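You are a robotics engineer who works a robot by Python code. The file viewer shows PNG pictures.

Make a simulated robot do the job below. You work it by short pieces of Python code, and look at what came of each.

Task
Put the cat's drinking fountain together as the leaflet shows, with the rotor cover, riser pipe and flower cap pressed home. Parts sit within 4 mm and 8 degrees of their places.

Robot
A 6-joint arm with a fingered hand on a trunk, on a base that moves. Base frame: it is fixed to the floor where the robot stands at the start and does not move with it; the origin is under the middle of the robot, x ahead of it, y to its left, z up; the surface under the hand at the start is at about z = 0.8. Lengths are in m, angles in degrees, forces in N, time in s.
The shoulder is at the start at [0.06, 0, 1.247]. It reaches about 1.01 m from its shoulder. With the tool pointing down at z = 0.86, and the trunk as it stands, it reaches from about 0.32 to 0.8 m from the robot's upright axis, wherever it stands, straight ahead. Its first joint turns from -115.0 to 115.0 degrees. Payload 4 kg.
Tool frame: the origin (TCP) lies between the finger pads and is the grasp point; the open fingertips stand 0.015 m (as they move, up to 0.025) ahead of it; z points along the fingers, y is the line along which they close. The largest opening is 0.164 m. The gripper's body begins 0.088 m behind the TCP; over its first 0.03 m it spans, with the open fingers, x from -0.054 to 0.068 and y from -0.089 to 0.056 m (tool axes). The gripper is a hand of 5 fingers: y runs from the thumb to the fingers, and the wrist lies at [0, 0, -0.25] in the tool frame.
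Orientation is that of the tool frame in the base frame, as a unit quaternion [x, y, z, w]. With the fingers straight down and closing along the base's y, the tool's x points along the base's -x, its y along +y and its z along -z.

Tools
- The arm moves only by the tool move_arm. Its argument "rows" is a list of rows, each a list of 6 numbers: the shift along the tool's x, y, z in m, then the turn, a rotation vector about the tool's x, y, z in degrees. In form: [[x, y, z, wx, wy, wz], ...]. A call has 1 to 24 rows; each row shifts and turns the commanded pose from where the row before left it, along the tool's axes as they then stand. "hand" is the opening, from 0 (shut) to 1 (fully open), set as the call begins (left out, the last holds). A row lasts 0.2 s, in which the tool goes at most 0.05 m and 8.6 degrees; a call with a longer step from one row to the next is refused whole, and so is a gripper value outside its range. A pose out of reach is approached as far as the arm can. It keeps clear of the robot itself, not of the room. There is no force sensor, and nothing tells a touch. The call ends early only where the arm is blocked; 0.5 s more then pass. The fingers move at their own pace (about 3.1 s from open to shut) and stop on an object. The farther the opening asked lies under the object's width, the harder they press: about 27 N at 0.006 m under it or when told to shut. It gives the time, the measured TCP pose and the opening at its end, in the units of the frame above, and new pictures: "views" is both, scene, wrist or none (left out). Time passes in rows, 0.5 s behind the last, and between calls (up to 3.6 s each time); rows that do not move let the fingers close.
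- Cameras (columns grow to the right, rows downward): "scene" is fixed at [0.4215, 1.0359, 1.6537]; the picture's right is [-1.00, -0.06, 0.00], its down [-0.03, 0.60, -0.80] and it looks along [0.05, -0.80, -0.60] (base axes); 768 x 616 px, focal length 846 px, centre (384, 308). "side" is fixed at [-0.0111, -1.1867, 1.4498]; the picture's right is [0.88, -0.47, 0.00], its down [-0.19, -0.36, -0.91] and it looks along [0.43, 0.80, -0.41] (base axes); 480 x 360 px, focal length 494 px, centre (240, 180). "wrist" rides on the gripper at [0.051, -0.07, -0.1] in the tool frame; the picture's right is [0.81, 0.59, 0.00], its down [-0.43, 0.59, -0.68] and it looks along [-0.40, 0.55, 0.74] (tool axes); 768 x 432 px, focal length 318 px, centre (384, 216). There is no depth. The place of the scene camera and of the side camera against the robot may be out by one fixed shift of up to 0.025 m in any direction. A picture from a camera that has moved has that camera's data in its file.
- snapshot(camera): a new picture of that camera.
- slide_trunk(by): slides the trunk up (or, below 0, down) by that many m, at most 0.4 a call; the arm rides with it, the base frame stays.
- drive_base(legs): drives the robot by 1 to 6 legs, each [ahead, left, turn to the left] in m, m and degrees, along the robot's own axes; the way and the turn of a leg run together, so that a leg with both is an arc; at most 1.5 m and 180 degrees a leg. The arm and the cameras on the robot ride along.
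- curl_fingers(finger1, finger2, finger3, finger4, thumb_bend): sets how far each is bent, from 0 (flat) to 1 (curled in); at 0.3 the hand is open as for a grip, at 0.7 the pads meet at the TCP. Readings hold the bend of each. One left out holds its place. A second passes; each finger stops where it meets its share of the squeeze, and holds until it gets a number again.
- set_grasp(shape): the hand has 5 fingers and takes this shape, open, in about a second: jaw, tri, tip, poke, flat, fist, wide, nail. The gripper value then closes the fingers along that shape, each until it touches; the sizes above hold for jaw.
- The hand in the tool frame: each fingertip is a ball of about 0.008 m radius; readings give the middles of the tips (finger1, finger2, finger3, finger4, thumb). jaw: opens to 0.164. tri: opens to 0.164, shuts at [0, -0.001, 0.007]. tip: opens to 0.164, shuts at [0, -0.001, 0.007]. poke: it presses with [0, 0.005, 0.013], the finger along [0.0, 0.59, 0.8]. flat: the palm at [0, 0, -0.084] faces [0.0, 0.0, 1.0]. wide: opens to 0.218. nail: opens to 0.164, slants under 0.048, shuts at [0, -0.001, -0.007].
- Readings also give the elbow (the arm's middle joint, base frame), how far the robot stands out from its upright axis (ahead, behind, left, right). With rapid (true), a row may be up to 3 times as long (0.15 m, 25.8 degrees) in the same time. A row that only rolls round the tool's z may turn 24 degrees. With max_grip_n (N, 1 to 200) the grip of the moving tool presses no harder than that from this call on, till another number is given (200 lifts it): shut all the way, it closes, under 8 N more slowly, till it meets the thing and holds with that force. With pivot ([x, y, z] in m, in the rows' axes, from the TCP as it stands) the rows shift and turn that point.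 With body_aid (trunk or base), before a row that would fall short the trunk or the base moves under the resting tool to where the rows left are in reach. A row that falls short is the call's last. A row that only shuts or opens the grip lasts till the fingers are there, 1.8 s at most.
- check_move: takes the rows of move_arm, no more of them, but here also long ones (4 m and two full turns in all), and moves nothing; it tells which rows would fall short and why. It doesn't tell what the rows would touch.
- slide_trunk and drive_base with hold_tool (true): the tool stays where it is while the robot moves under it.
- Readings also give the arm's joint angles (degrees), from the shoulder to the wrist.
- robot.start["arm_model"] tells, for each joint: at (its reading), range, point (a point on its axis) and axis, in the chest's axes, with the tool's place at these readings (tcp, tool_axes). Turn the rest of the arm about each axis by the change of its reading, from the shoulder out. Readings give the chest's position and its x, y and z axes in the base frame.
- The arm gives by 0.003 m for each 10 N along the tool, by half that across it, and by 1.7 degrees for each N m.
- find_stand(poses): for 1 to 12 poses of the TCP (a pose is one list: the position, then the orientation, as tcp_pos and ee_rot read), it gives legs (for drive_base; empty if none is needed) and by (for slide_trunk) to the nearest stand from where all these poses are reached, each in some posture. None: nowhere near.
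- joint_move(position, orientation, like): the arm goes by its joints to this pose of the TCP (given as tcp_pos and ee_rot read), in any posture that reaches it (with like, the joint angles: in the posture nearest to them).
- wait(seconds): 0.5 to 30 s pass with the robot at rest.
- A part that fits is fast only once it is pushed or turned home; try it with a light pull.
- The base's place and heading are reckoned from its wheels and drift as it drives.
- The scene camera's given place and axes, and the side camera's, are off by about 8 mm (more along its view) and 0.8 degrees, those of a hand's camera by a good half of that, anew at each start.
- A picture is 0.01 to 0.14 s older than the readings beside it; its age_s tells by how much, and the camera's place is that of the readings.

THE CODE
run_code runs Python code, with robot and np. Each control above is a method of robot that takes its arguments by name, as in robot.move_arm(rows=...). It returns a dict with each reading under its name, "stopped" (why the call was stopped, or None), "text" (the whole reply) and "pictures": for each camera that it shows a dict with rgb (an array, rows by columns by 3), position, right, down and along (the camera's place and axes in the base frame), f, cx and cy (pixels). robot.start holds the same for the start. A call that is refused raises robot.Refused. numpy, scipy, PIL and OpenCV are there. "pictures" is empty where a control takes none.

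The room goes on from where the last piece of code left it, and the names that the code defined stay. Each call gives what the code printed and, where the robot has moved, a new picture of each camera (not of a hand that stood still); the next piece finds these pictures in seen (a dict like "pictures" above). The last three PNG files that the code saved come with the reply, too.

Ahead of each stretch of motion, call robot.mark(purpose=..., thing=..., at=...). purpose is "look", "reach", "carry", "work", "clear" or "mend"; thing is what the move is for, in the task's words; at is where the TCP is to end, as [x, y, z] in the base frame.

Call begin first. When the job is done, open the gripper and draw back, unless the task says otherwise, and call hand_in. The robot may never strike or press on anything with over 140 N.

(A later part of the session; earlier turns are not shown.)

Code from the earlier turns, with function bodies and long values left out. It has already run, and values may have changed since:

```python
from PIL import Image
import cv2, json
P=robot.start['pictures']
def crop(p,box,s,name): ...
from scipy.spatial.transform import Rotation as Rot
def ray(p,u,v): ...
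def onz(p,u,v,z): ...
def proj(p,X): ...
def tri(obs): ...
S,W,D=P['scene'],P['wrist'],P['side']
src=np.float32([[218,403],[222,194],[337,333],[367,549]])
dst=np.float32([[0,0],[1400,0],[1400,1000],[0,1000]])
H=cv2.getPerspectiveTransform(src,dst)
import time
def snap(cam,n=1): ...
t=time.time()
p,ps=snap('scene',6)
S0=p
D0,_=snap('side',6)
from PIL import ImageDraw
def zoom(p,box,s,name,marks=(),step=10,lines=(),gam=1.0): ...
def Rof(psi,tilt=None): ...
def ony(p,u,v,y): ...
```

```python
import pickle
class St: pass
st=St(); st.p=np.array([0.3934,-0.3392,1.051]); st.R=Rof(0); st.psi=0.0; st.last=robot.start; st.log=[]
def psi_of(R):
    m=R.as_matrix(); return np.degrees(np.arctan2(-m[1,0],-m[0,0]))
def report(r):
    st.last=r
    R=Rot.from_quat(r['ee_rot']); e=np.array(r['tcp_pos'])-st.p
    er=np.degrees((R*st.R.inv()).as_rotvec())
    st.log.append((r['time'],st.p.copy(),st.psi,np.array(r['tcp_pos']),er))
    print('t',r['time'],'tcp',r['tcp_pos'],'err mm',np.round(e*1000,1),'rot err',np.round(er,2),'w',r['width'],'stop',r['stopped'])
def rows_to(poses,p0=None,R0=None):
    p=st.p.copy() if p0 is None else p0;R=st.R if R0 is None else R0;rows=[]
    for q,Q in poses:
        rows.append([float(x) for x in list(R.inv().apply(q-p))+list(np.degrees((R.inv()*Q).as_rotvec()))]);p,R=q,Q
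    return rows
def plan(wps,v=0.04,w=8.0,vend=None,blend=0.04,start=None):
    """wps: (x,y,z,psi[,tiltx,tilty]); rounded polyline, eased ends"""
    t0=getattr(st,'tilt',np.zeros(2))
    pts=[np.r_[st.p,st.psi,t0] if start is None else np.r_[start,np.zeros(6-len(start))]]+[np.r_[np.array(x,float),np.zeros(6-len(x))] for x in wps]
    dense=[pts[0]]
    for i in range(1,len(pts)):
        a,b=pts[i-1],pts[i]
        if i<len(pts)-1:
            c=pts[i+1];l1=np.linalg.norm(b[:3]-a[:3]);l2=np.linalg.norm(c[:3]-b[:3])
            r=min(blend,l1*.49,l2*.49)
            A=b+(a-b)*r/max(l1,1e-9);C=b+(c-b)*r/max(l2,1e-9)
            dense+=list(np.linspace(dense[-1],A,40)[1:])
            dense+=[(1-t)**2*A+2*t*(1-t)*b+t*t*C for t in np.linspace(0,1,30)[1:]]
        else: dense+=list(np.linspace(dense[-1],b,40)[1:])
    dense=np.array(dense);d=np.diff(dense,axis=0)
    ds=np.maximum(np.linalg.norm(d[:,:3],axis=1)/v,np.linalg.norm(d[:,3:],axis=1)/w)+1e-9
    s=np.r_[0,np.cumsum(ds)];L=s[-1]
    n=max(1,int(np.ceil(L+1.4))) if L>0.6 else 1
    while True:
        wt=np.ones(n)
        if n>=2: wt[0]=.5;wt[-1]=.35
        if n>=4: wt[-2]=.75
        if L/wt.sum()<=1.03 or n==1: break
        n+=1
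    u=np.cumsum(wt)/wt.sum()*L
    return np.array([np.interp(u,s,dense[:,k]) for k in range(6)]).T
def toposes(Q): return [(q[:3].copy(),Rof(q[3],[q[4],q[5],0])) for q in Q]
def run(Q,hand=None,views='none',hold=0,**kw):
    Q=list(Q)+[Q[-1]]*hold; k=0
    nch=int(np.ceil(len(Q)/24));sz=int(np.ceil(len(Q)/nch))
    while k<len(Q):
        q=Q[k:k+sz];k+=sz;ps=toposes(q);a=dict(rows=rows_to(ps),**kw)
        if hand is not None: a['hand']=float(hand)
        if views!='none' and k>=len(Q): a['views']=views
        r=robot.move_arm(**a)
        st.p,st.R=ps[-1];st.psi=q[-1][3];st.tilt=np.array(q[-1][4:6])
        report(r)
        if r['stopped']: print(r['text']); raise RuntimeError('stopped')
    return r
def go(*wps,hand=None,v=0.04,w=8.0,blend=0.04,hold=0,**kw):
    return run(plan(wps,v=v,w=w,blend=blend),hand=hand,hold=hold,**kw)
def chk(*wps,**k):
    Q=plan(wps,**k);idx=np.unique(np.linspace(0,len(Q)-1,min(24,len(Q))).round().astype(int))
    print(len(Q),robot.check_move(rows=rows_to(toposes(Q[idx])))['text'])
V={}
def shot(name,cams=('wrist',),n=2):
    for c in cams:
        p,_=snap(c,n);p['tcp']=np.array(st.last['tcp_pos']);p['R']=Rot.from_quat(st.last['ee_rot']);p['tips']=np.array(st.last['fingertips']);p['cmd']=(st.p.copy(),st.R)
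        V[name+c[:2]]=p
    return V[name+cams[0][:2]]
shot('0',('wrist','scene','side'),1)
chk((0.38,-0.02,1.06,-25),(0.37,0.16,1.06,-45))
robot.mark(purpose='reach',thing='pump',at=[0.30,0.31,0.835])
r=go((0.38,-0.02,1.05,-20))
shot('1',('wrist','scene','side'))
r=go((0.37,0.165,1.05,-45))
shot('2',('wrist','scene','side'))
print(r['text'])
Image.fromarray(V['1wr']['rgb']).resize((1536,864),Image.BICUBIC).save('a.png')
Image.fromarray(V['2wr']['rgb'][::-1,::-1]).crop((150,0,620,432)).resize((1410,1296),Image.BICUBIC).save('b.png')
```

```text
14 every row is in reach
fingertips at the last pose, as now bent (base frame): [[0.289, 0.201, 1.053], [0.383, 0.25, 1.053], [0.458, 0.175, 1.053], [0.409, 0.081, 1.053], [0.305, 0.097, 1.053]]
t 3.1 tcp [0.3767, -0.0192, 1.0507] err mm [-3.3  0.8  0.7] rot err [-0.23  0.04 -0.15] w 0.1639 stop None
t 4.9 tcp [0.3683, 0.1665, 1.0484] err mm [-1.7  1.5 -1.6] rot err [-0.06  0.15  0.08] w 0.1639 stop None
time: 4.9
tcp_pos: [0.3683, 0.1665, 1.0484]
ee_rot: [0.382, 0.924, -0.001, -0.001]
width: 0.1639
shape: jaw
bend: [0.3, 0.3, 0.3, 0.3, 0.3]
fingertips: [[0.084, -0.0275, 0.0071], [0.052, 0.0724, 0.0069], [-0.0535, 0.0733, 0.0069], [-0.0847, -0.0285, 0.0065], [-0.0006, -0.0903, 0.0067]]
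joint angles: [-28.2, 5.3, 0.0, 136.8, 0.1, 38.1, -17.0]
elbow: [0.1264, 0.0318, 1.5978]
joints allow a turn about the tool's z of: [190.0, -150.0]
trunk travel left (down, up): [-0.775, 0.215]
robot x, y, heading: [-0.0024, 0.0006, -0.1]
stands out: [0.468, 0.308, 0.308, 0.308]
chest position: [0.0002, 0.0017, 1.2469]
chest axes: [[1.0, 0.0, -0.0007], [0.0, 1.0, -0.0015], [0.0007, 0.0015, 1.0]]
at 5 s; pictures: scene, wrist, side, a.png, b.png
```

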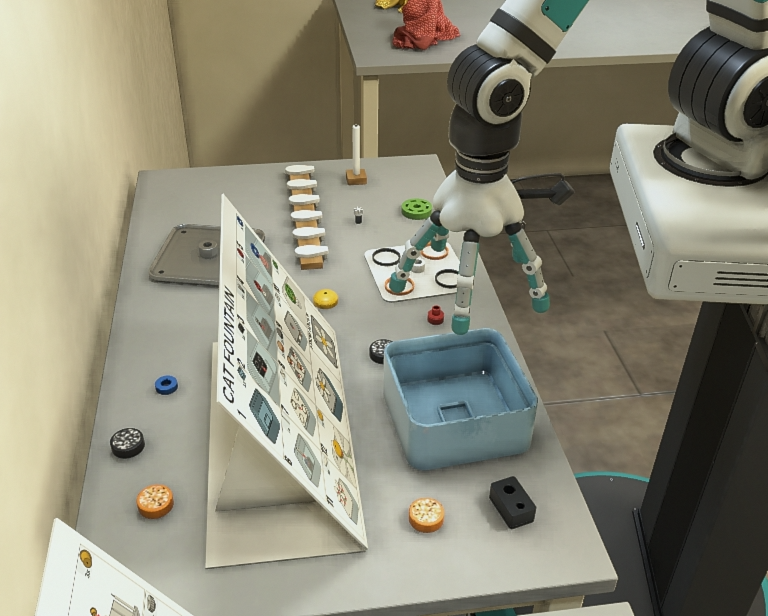

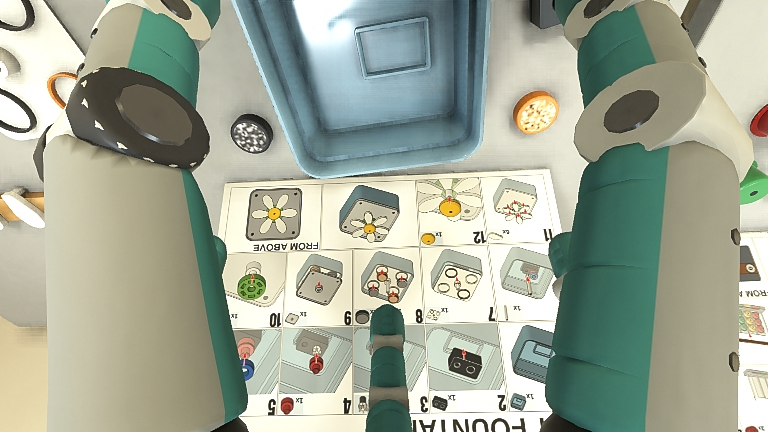

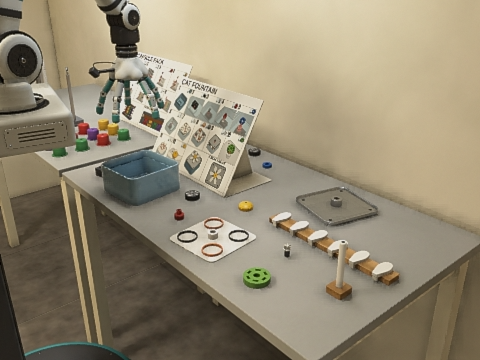

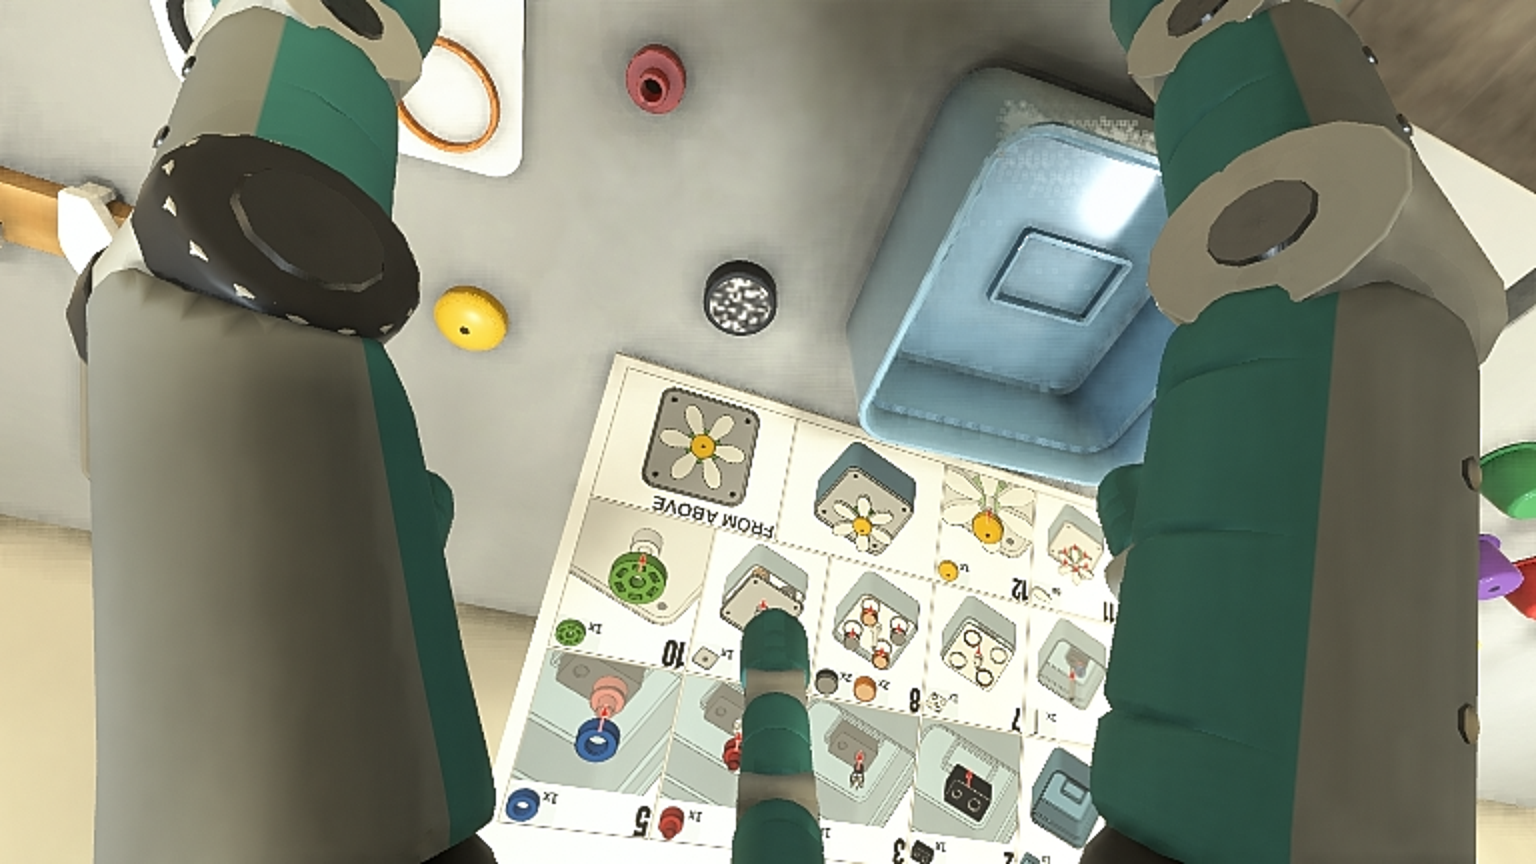

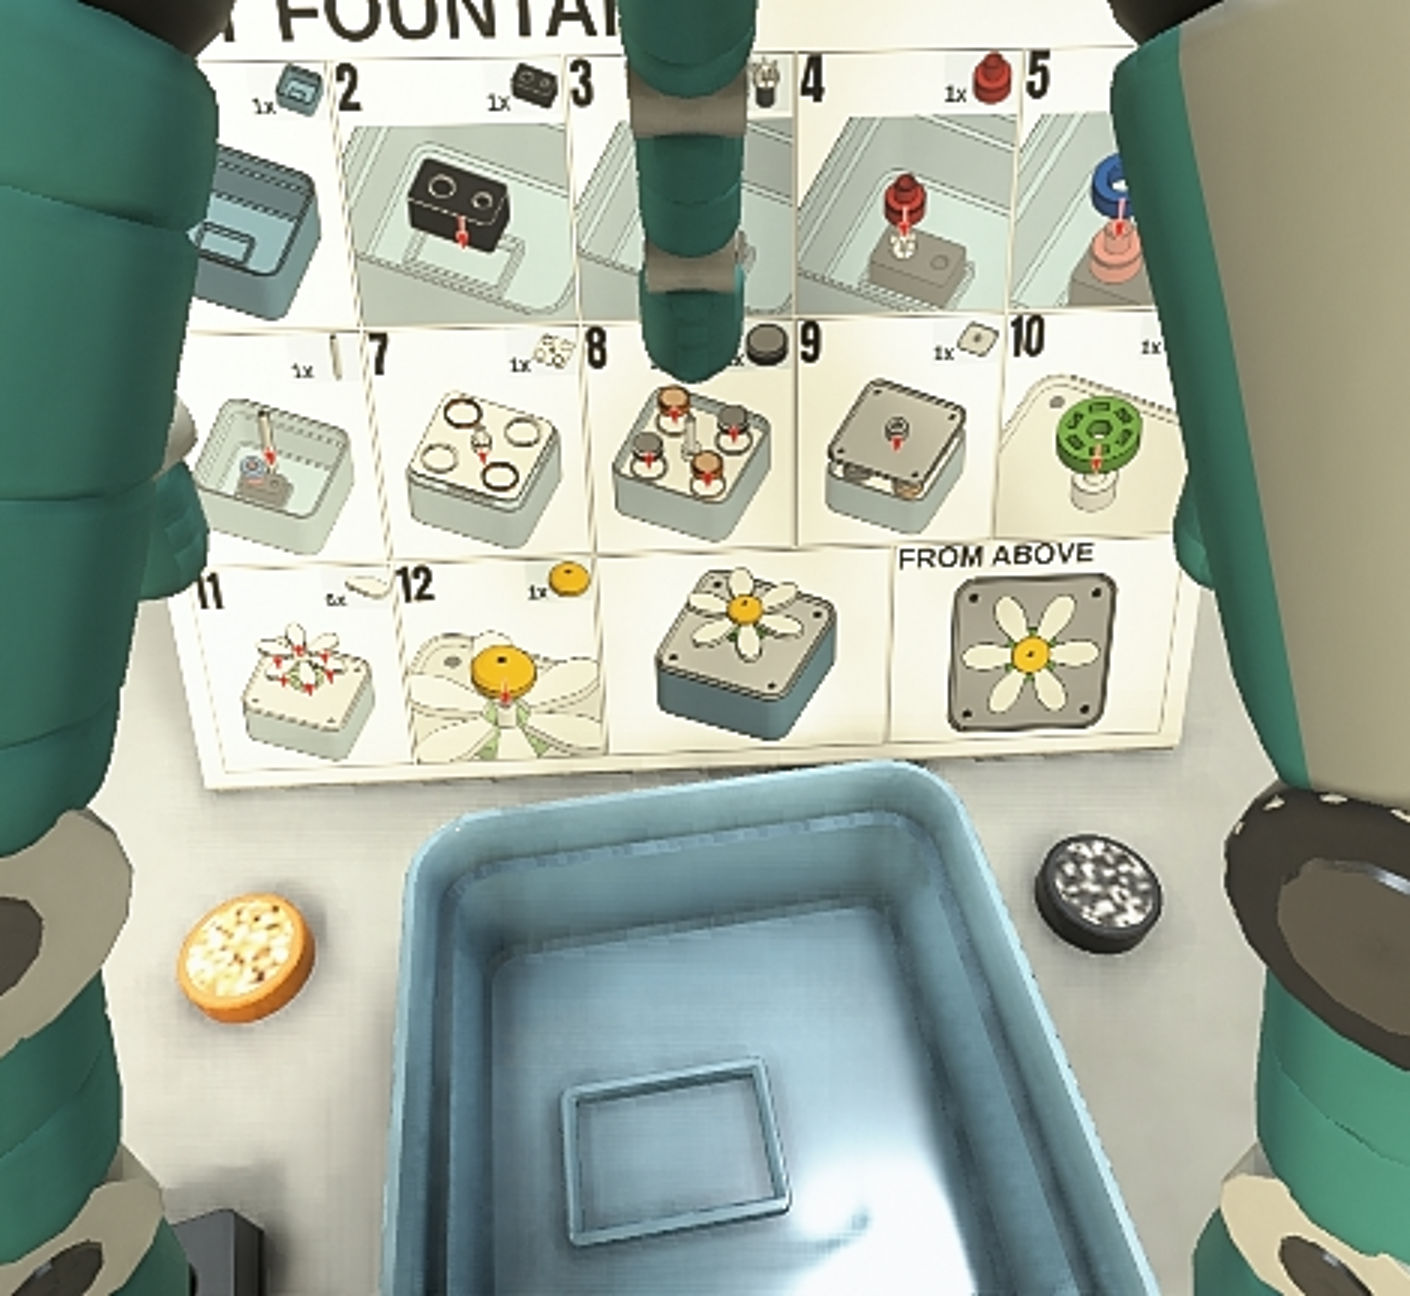

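```python
for k in ('0wr','1wr','2wr'):
    p=V[k];R=p['R']
    print(k,R.inv().apply(p['position']-p['tcp']),R.inv().apply([p['right'],p['down'],p['along']]).ravel())
    R=p['cmd'][1];print('  cmd',R.inv().apply(p['position']-p['cmd'][0]),R.inv().apply([p['right'],p['down'],p['along']]).ravel())
print(st.last['ee_rot'],st.last['joint angles'])
def sheet(items,name,half=22,s=8,cols=4,gam=1.0):
    ims=[]
    for it in items:
        k,u,v=it[:3];p=V[k] if isinstance(k,str) else k
        h=half;u0,v0=int(round(u)),int(round(v))
        im=zoom(p,(u0-h,v0-h,u0+h,v0+h),s,None,marks=[(u,v)]+(list(it[3]) if len(it)>3 else []),step=5 if s>=7 else 10,gam=gam,lines=it[4] if len(it)>4 else ())
        ImageDraw.Draw(im).text((im.width-40,im.height-14),k if isinstance(k,str) else '',fill=(255,255,0));ims.append(im)
    w,h=ims[0].size;rows=(len(ims)+cols-1)//cols
    o=Image.new('RGB',(cols*(w+4),rows*(h+4)))
    for i,im in enumerate(ims):o.paste(im,((i%cols)*(w+4),(i//cols)*(h+4)))
    o.save(name)
sheet([('0wr',374,258),('1wr',232,165),('2sc',326,293),('2si',246,203),
       ('0wr',492,223),('1wr',326,44),('2sc',436,308),('2si',179,210),
       ('0wr',470,273),('1wr',370,153),('2wr',250,136),('2si',192,193)],'a.png')
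sheet([('1wr',530,138),('2wr',393,48),('2sc',453,410)],'b.png',half=48,s=7,cols=2)
```

```text
0wr [ 0.0505 -0.0699 -0.1014] [ 0.809   0.5878 -0.0015 -0.433   0.5942 -0.6778 -0.3976  0.549   0.7352]
  cmd [ 0.05   -0.0695 -0.1008] [ 0.809   0.5878 -0.0015 -0.433   0.5942 -0.6778 -0.3976  0.549   0.7352]
1wr [ 0.0486 -0.0678 -0.1009] [ 0.8093  0.5874 -0.0002 -0.4319  0.5948 -0.6779 -0.3982  0.5487  0.7351]
  cmd [ 0.0522 -0.0676 -0.1018] [ 0.8077  0.5895  0.0027 -0.4329  0.5963 -0.6759 -0.4001  0.5448  0.737 ]
2wr [ 0.0507 -0.0679 -0.1018] [ 0.81    0.5864  0.0003 -0.4318  0.5965 -0.6765 -0.397   0.5478  0.7364]
  cmd [ 0.0528 -0.0679 -0.1004] [ 0.8108  0.5853  0.001  -0.4317  0.5988 -0.6745 -0.3955  0.5464  0.7383]
[0.382, 0.924, -0.001, -0.001] [-28.2, 5.3, 0.0, 136.8, 0.1, 38.1, -17.0]
at 5 s; pictures: a.png, b.png
```

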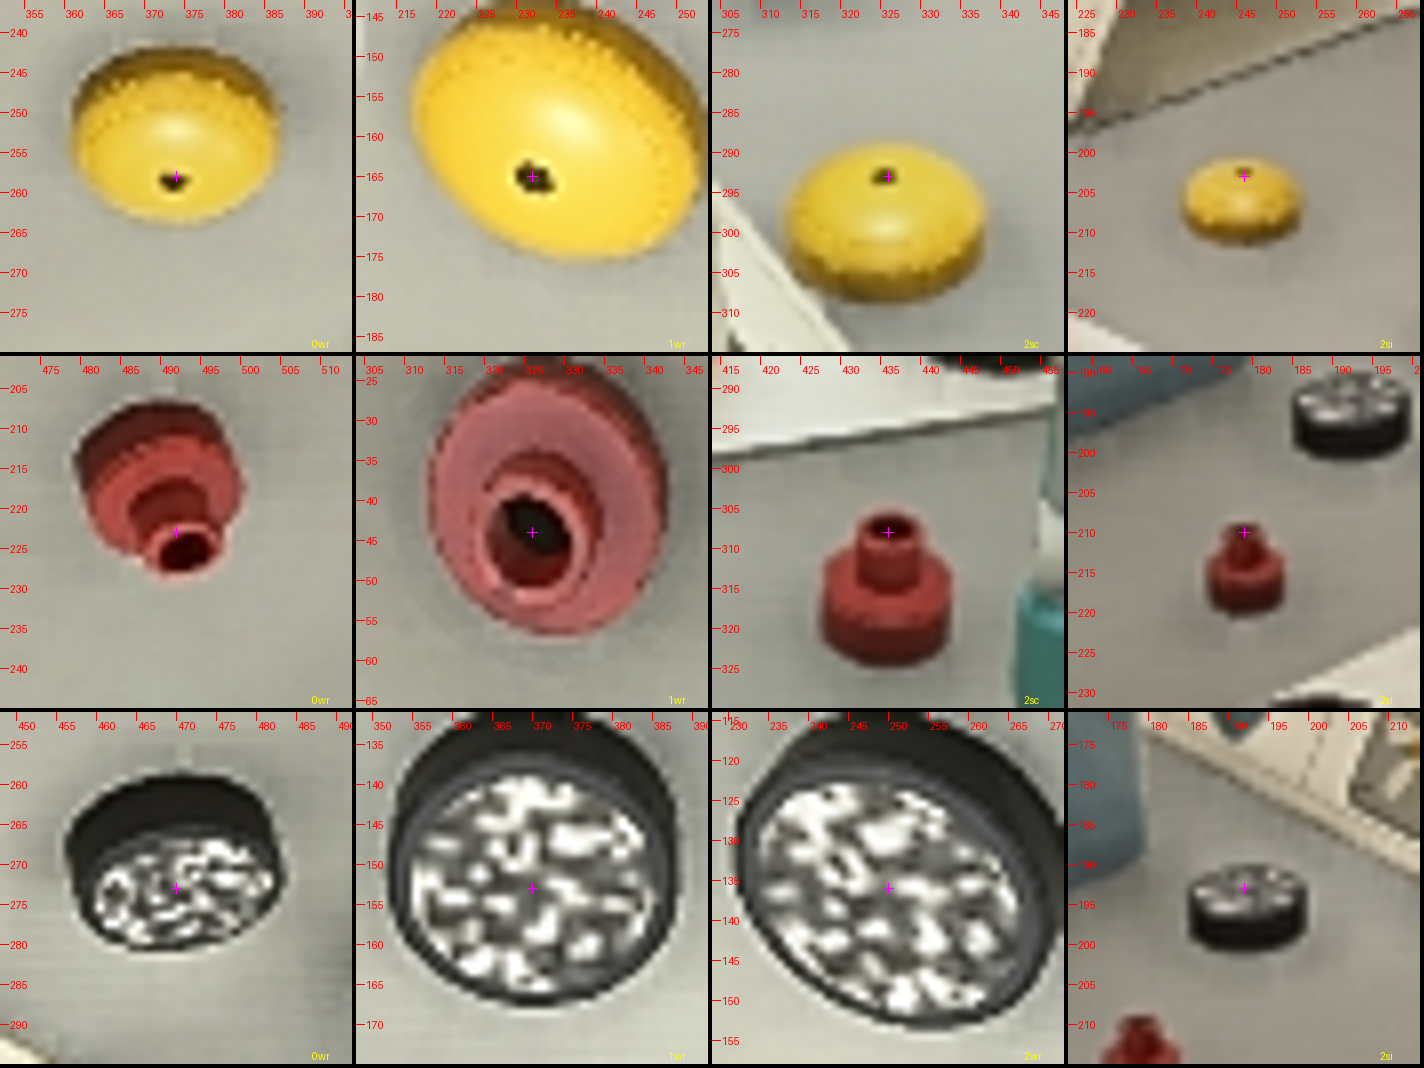

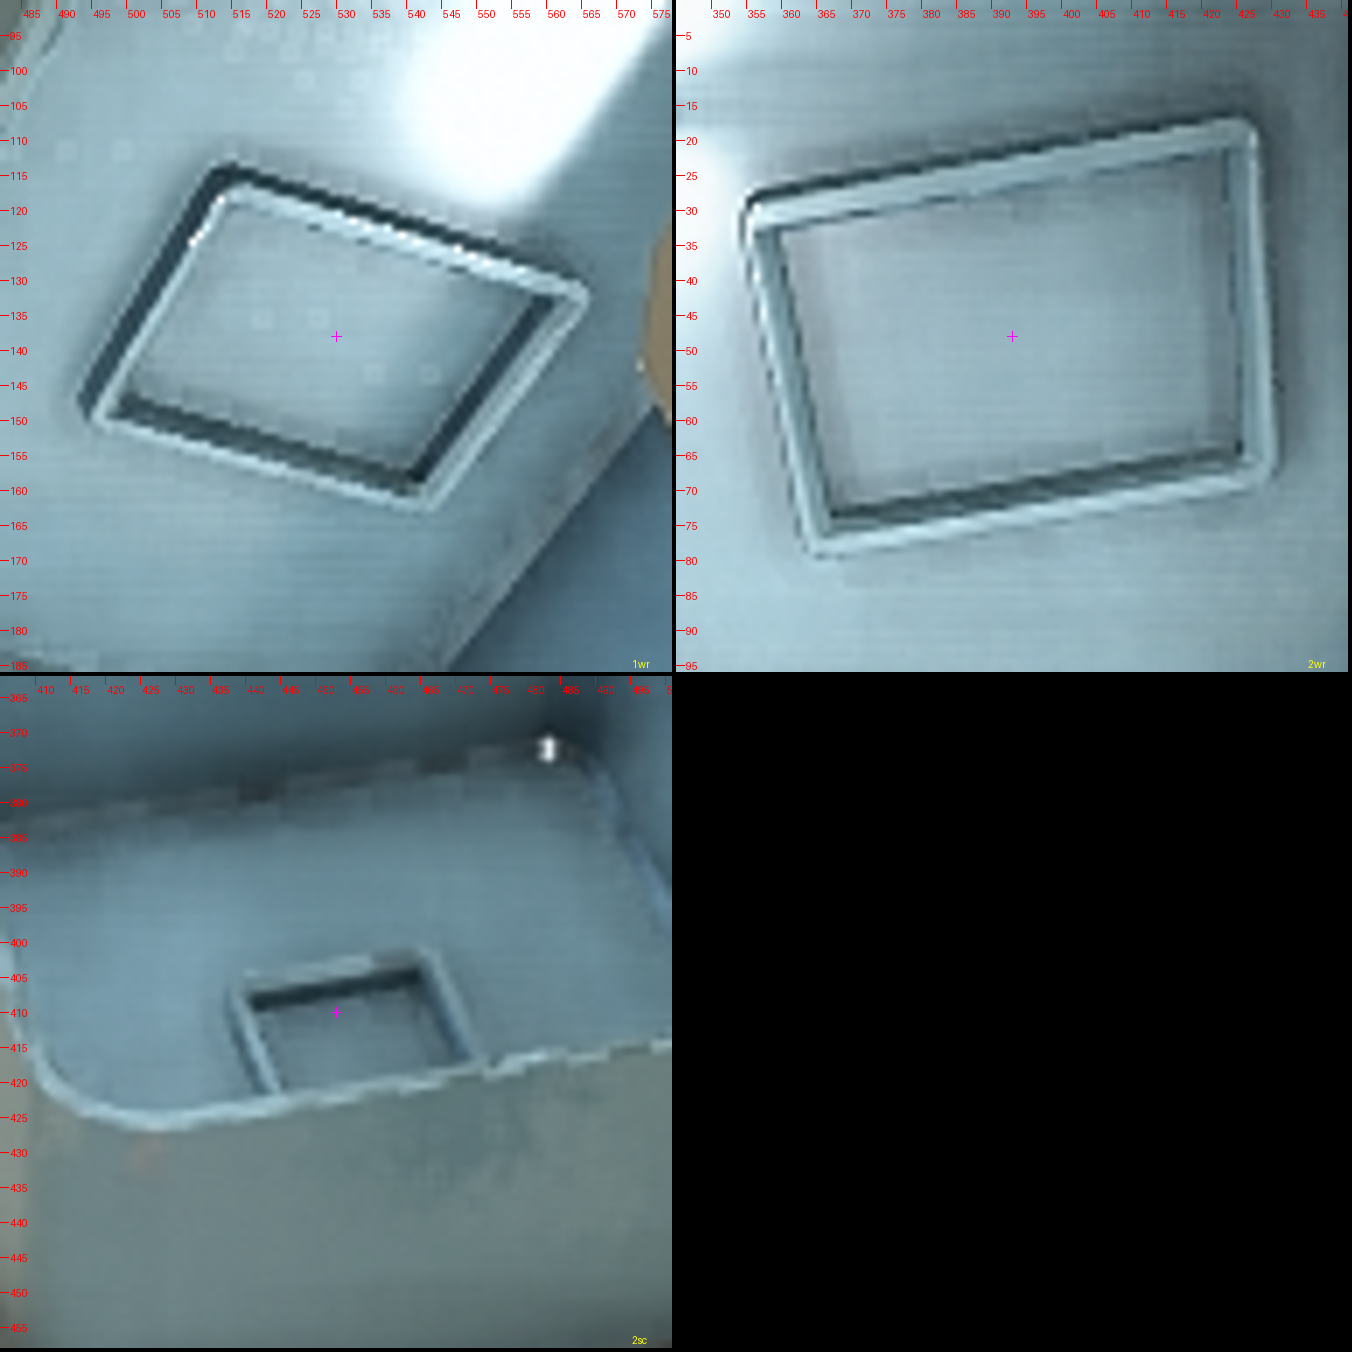

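```python
sheet([('0wr',414,272),('1wr',308.5,177),('2wr',225,183),('2si',224,197),
       ('2wr',549.5,169.5),('2sc',367,549),('2sc',222,194),('2si',263,100),
       ('2wr',537,112),('2sc',426.5,512),('0wr',363,342),('2si',267,164),
       ('2sc',166,382),('2sc',127,439),('2si',254,151),('2sc',218,403)],'a.png')
sheet([('0wr',289,15),('0sc',417,206),('2si',257,274),('0wr',251,131),
       ('2sc',358,209),('2si',287,245),('0wr',418.5,168),('0sc',417.5,262),
       ('2si',213,232),('2sc',356,126),('2si',343,242),('2sc',208,245),
       ('2si',336,199),('0wr',229,277),('2sc',509,489),('2sc',520,506)],'b.png')
```

```text
at 5 s; pictures: a.png, b.png
```

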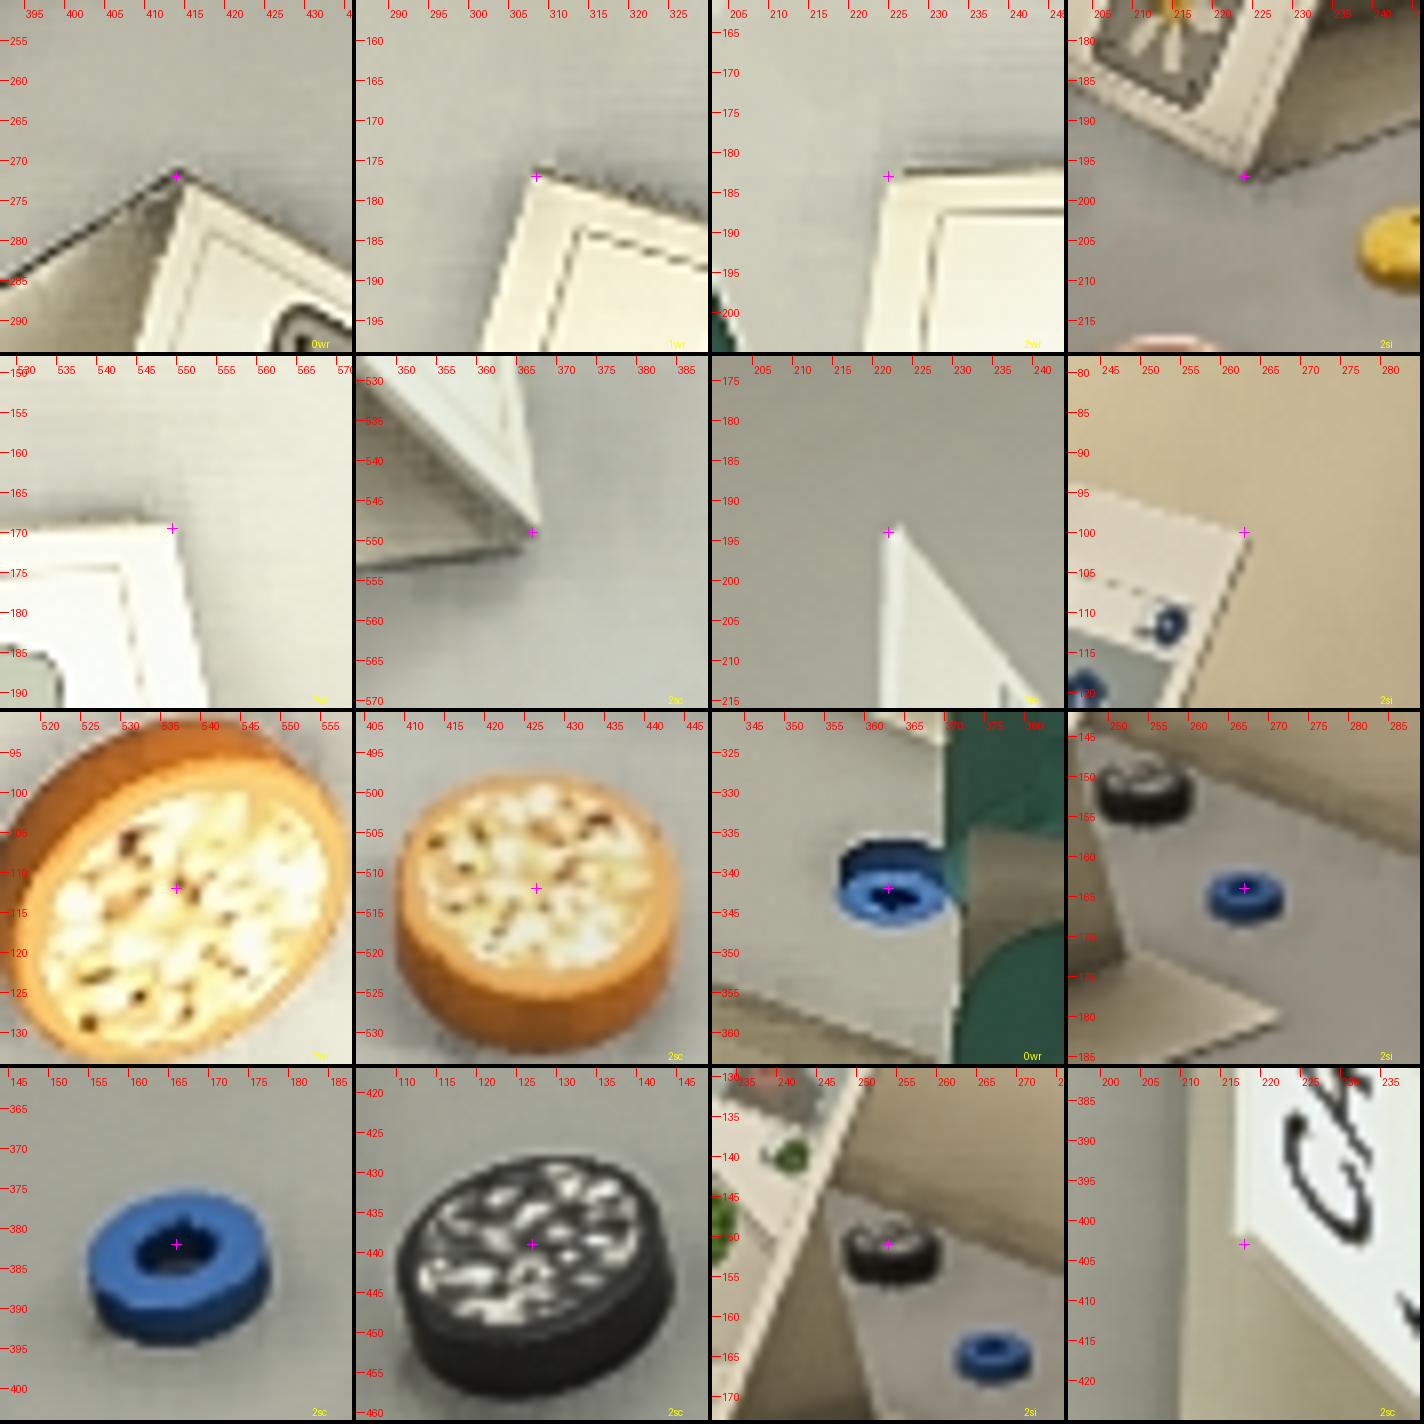

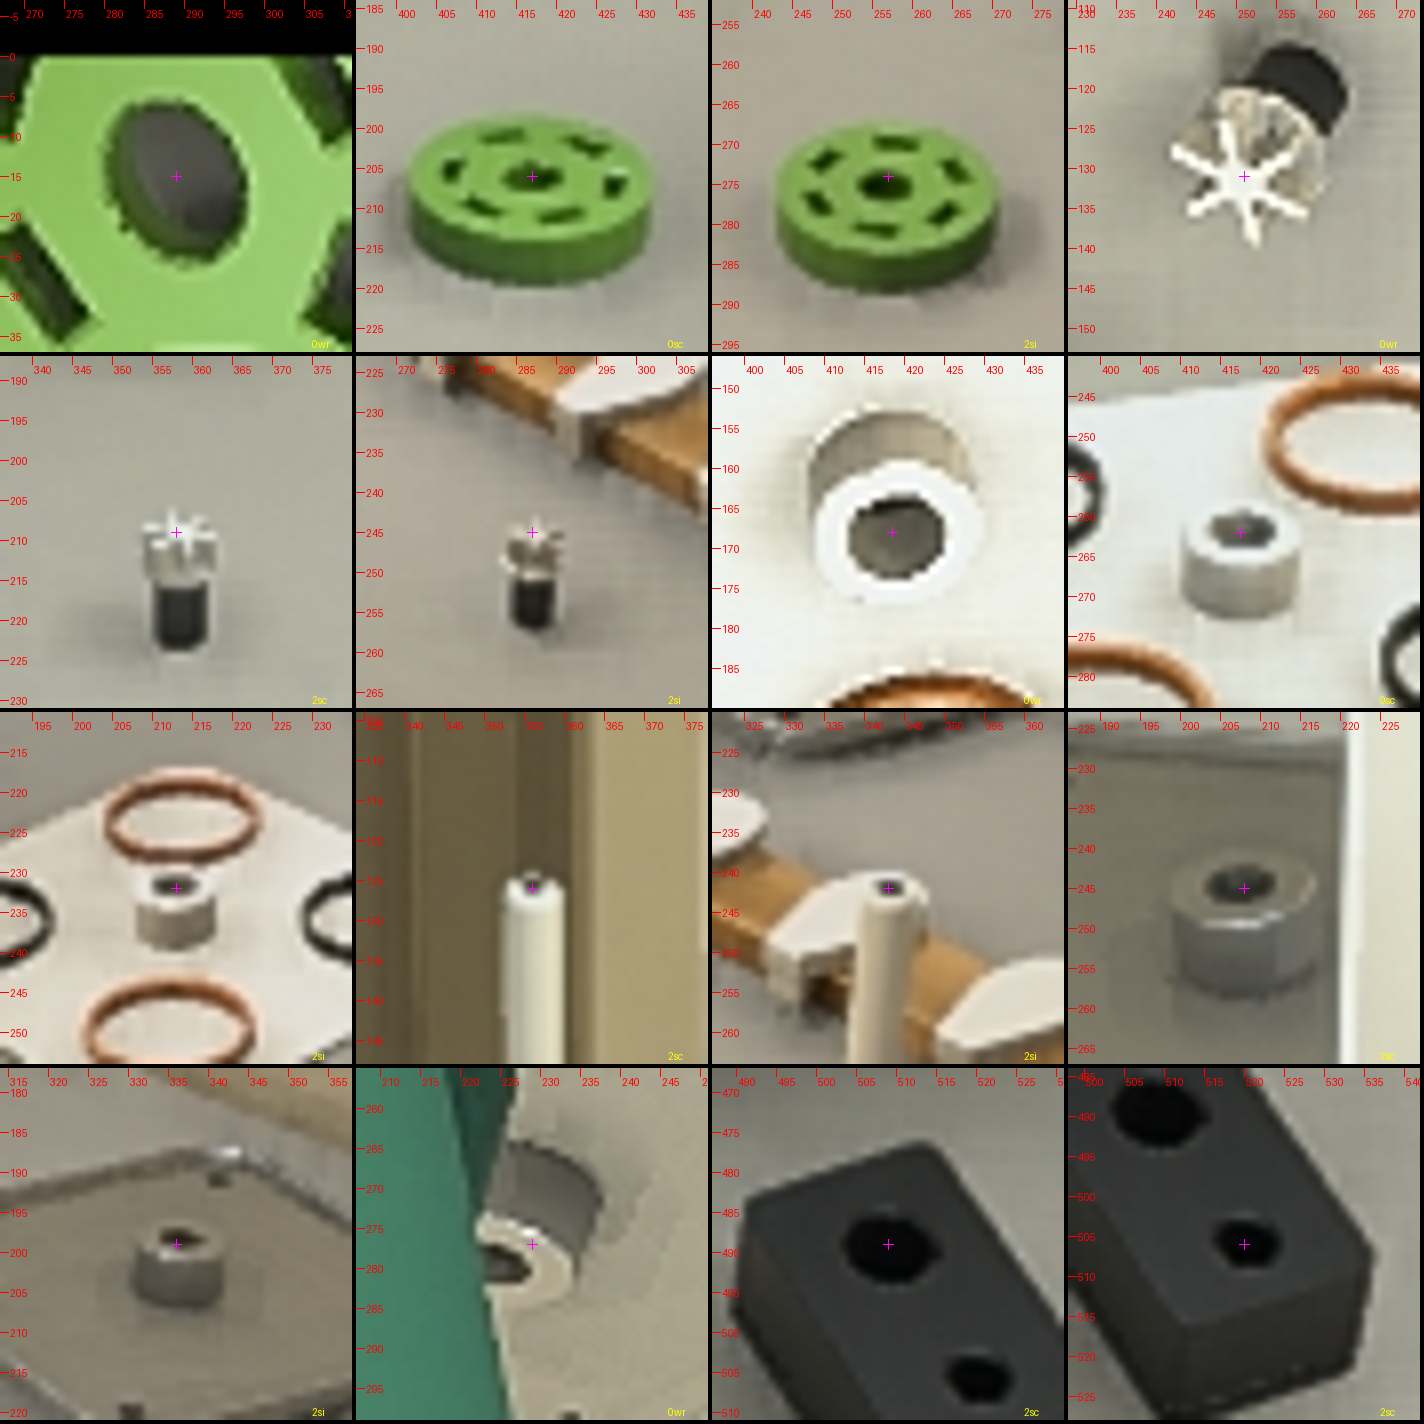

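```python
from scipy.optimize import least_squares
M_t=np.array([0.05055,-0.06958,-0.1005]); 
_r=np.array([0.809017,0.587785,0]);_a=np.array([-0.398,0.5478,0.7359]);_a/=np.linalg.norm(_a);_d=np.cross(_a,_r)
M_R=np.stack([_r,_d,_a],1)   # cam->tool
def camR(p):
    m=np.stack([p['right'],p['down'],p['along']],1);u,s,vt=np.linalg.svd(m);return u@vt
def toolpose(p):
    R=camR(p)@M_R.T;return np.array(p['position'])-R@M_t,R
OBS=dict(
 yellow=[('0wr',373.6,258.6),('1wr',232.2,165.2),('sc',325.4,292.9),('si',245.9,202.4)],
 red=[('0wr',493.1,225.2),('1wr',325.6,44.2),('sc',436.0,307.5),('si',178.8,209.4)],
 blk1=[('0wr',470.6,273.0),('1wr',370.1,152.5),('2wr',249.6,136.8),('si',192.3,193.3)],
 sA=[('1wr',513.5,118.3),('2wr',356.3,31.2),('sc',465.7,401.8)],
 sB=[('1wr',564.3,131.8),('2wr',426.0,19.0)],
 sC=[('1wr',541.8,161.7),('2wr',428.7,67.7)],
 sD=[('1wr',495.7,149.4),('2wr',364.3,77.6),('sc',438.3,406.3)],
 lBR=[('0wr',415.0,272.6),('1wr',308.4,176.8),('2wr',224.8,183.0),('si',223.8,196.5)],
 lBRi=[('0wr',417.7,278.7),('1wr',313.8,183.4),('2wr',231.3,187.6)],
 lBL=[('2wr',549.6,168.7),('sc',368.2,548.7)],
 lTR=[('sc',223.3,192.8),('si',263.3,100.2)],
 or1s=[('2wr',531.0,106.3),('sc',434.3,503.4)],
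 or1t=[('2wr',526.1,128.9),('sc',413.8,506.3)],
 blue=[('0wr',363.6,343.2),('si',267.0,164.0),('sc',166.0,382.5)],
 blk2=[('sc',127.2,439.0),('si',254.4,150.4)],
 green=[('0wr',289.0,15.8),('sc',417.0,206.1),('si',256.5,275.1)],
 rotor=[('0wr',250.4,131.3),('sc',358.4,208.8),('si',286.9,245.7)],
 tray=[('0wr',419.0,168.5),('sc',417.7,261.6),('si',212.9,231.7)],
 pipe=[('sc',356.1,125.7),('si',343.1,241.9)],
 lid=[('sc',207.4,244.5),('si',336.5,198.3)],
)
V['sc']=V['2sc'];V['si']=V['2si']
CAL=dict(w=np.zeros(6),sc=np.zeros(6),si=np.zeros(6),pv={})
def corr(key,cal=None,p=None):
    cal=cal or CAL;p=V[key] if p is None else p;q=dict(p)
    if key.endswith('wr'):
        t,R=toolpose(p)
        n=cal['pv'].get(key)
        if n is not None: t=t+n[:3];R=Rot.from_rotvec(n[3:]).as_matrix()@R
        q['T']=t;q['TR']=R
        pos=t+R@(M_t+cal['w'][:3]);C=R@Rot.from_rotvec(cal['w'][3:]).as_matrix()@M_R
    else:
        n=cal[key[-2:]];b=V[key[-2:]];pos=np.array(b['position'])+n[:3];C=Rot.from_rotvec(n[3:]).as_matrix()@camR(b)
    q['position']=pos;q['right'],q['down'],q['along']=C.T
    return q
def BA(OBS,sig_t=0.0007,sig_r=0.1,extra=None,verbose=True):
    global CAL,PT
    names=list(OBS);wv=sorted({o[0] for n in names for o in OBS[n] if o[0].endswith('wr')})
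    X0=np.array([tri([(corr(k),u,v) for k,u,v in OBS[n]])[0] for n in names])
    def unpack(x):
        return dict(w=x[:6],sc=x[6:12],si=x[12:18],pv={k:x[18+6*i:24+6*i] for i,k in enumerate(wv)}),x[18+6*len(wv):].reshape(-1,3)
    def f(x):
        cal,X=unpack(x);C={k:corr(k,cal) for k in wv+['sc','si']};r=[]
        for n,Xn in zip(names,X):
            for k,u,v in OBS[n]: r+=list((proj(C[k],Xn)-[u,v])/0.35)
        r+=list(x[:3]/0.004)+list(x[3:6]/np.radians(.45))
        for o in (6,12): r+=list(x[o:o+3]/0.016)+list(x[o+3:o+6]/np.radians(.8))
        for k in wv: r+=list(cal['pv'][k][:3]/sig_t)+list(cal['pv'][k][3:]/np.radians(sig_r))
        if extra: r+=list(extra(cal,dict(zip(names,X))))
        return np.array(r)
    x0=np.r_[CAL['w'],CAL['sc'],CAL['si'],np.zeros(6*len(wv)),X0.ravel()]
    s=least_squares(f,x0,x_scale=0.001,loss='soft_l1',f_scale=2)
    CAL,X=unpack(s.x);PT=dict(zip(names,X))
    sd=np.sqrt(np.diag(np.linalg.inv(s.jac.T@s.jac)))
    u=np.r_[[1000]*3,[57.3]*3]
    print('cost',s.cost,len(s.fun),len(x0))
    for i,k in enumerate(('w','sc','si')):print(k,np.round(CAL[k]*u,2),'+-',np.round(sd[6*i:6*i+6]*u,2))
    for k in wv:print(k,np.round(CAL['pv'][k]*u,2))
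    if verbose:
      for i,n in enumerate(names):print(n,PT[n],np.round(sd[18+6*len(wv)+3*i:][:3]*1000,1),[(k,*np.round(proj(corr(k),PT[n])-[u_,v],1).tolist()) for k,u_,v in OBS[n]])
def ex(cal,X):
    z=[X[k][2] for k in ('sA','sB','sC','sD')]
    return [(a-np.mean(z))/0.0002 for a in z]+[(X['lBR'][2]-X['lBL'][2])/0.0003,(X['blk1'][2]-X['blk2'][2])/0.0003,(X['blk1'][2]-X['or1s'][2])/0.0003,(X['blk1'][2]-X['or1t'][2])/0.0003]
BA(OBS,extra=ex)
c=corr('2wr');print(proj(c,c['T']+V['2wr']['tips']@c['TR'].T))
c=corr('sc')
for z in (0.835,0.84,0.845):print([onz(c,u,v,z) for u,v in [(509.3,489.7),(520.4,505.9)]])
```

```text
cost 14.395164353810799 154 96
w [ 1.23 -1.59 -0.44 -0.18 -0.04  0.33] +- [3.06 2.9  3.8  0.2  0.15 0.22]
sc [ 4.55 -0.73 -5.4  -0.05  0.59  0.38] +- [6.41 5.94 7.45 0.25 0.25 0.22]
si [ 7.52  7.74 -1.58 -0.16 -0.    0.19] +- [6.73 6.84 5.64 0.24 0.22 0.23]
0wr [ 0.05 -0.06 -0.04 -0.01 -0.01  0.02]
1wr [-0.07  0.04  0.16  0.02  0.02 -0.03]
2wr [-0.01  0.01 -0.1  -0.01 -0.03 -0.01]
yellow [ 0.5889 -0.1013  0.8263] [2.2 2.1 4.3] [('0wr', 0.0, 0.1), ('1wr', -0.1, -0.1), ('sc', -0.1, 0.1), ('si', -0.1, 0.0)]
red [ 0.4037 -0.0663  0.8331] [2.7 2.5 4.3] [('0wr', -0.1, -0.1), ('1wr', -0.0, 0.3), ('sc', 0.5, -0.1), ('si', 0.0, 0.2)]
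blk1 [0.4829 0.0302 0.8227] [2.4 2.3 4.4] [('0wr', -0.2, 0.2), ('1wr', -0.0, -0.2), ('2wr', 0.1, -0.1), ('si', -0.1, -0.1)]
sA [0.3588 0.14   0.821 ] [3.  2.6 4.4] [('1wr', 0.6, -0.5), ('2wr', -0.1, 0.4), ('sc', -0.3, -0.1)]
sB [0.339 0.201 0.821] [3.1 2.8 4.4] [('1wr', -0.2, 0.2), ('2wr', 0.0, -0.2)]
sC [0.3792 0.2135 0.821 ] [3.  2.7 4.4] [('1wr', 0.1, 0.4), ('2wr', -0.2, -0.2)]
sD [0.398  0.1524 0.8211] [2.8 2.5 4.4] [('1wr', -0.3, -0.2), ('2wr', 0.4, -0.3), ('sc', -0.4, -0.1)]
lBR [ 0.564  -0.0148  0.8125] [2.2 2.1 4.4] [('0wr', 0.3, 0.1), ('1wr', -0.1, -0.1), ('2wr', 0.0, 0.1), ('si', 0.3, 0.1)]
lBRi [ 0.5657 -0.005   0.8182] [2.2 2.1 4.4] [('0wr', 0.1, -0.3), ('1wr', 0.1, 0.1), ('2wr', -0.1, 0.1)]
lBL [0.4773 0.3972 0.8125] [3.  2.9 4.4] [('2wr', -0.1, 0.2), ('sc', 0.2, 0.1)]
lTR [0.7088 0.0166 1.0744] [2.3 2.4 4.1] [('sc', 0.0, 0.0), ('si', 0.1, -0.1)]
or1s [0.4001 0.3306 0.8227] [3.1 2.9 4.4] [('2wr', 0.0, 0.0), ('sc', 0.0, -0.0)]
or1t [0.4255 0.3372 0.8228] [3.  2.9 4.4] [('2wr', -0.0, 0.0), ('sc', 0.0, 0.0)]
blue [0.7955 0.1295 0.8185] [2.1 2.2 4.6] [('0wr', -0.0, -0.0), ('si', -0.0, -0.1), ('sc', -0.0, -0.0)]
blk2 [0.8149 0.2499 0.8227] [2.4 2.5 4.4] [('sc', -0.0, -0.0), ('si', -0.1, 0.1)]
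green [ 0.4466 -0.4102  0.8223] [2.9 2.9 4.4] [('0wr', 0.0, -0.0), ('sc', -0.1, -0.1), ('si', -0.0, 0.0)]
rotor [ 0.5561 -0.3614  0.8384] [2.6 2.6 4.4] [('0wr', -0.1, 0.0), ('sc', 0.3, 0.2), ('si', 0.2, -0.2)]
tray [ 0.4385 -0.2059  0.8277] [2.7 2.6 4.3] [('0wr', -0.1, -0.0), ('sc', 0.0, 0.0), ('si', -0.1, -0.1)]
pipe [ 0.5756 -0.528   0.9322] [3.  3.1 4.4] [('sc', -0.1, -0.1), ('si', -0.1, 0.1)]
lid [ 0.8132 -0.2163  0.8375] [2.1 2.2 4.5] [('sc', -0.0, -0.0), ('si', -0.1, 0.1)]
[[566.1166  -1.0901]
 [555.6184 239.1113]
 [385.029  307.8591]
 [212.2936 239.6152]
 [193.4514  -2.7401]]
[array([0.3072, 0.3122, 0.835 ]), array([0.295 , 0.3373, 0.835 ])]
[array([0.3079, 0.3167, 0.84  ]), array([0.2958, 0.3415, 0.84  ])]
[array([0.3086, 0.3211, 0.845 ]), array([0.2966, 0.3458, 0.845 ])]
at 5 s; pictures: none, as the robot has not moved
```

```python
r=go((0.302,0.329,0.99,-62),(0.302,0.329,0.905,-64),hand=0.5)
print(r['text'])
shot('3',('wrist','scene','side'))
Image.fromarray(V['3wr']['rgb']).resize((1536,864),Image.BICUBIC).save('a.png')
zoom(V['3sc'],(420,300,620,550),5,'b.png')
```

```text
t 7.0 tcp [0.3011, 0.3288, 0.9056] err mm [-0.9 -0.2  0.6] rot err [ 0.06  0.1  -0.01] w 0.0793 stop None
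time: 7.0
tcp_pos: [0.3011, 0.3288, 0.9056]
ee_rot: [0.53, 0.848, 0.0, -0.001]
width: 0.0793
shape: jaw
bend: [0.51, 0.51, 0.51, 0.51, 0.5]
fingertips: [[0.0438, -0.0135, 0.0074], [0.0273, 0.0373, 0.0067], [-0.0274, 0.0373, 0.0073], [-0.0438, -0.0139, 0.0066], [0.0, -0.0491, 0.0067]]
joint angles: [-53.7, 33.3, 0.0, 126.1, 0.5, 20.5, 27.2]
elbow: [0.1925, 0.1829, 1.5185]
joints allow a turn about the tool's z of: [140.0, -200.0]
trunk travel left (down, up): [-0.775, 0.215]
robot x, y, heading: [-0.0024, 0.0006, -0.1]
stands out: [0.382, 0.308, 0.406, 0.308]
chest position: [0.0011, 0.0033, 1.2463]
chest axes: [[1.0, 0.0, -0.0007], [0.0, 1.0, -0.0022], [0.0007, 0.0022, 1.0]]
at 7 s; pictures: scene, wrist, side, a.png, b.png
```

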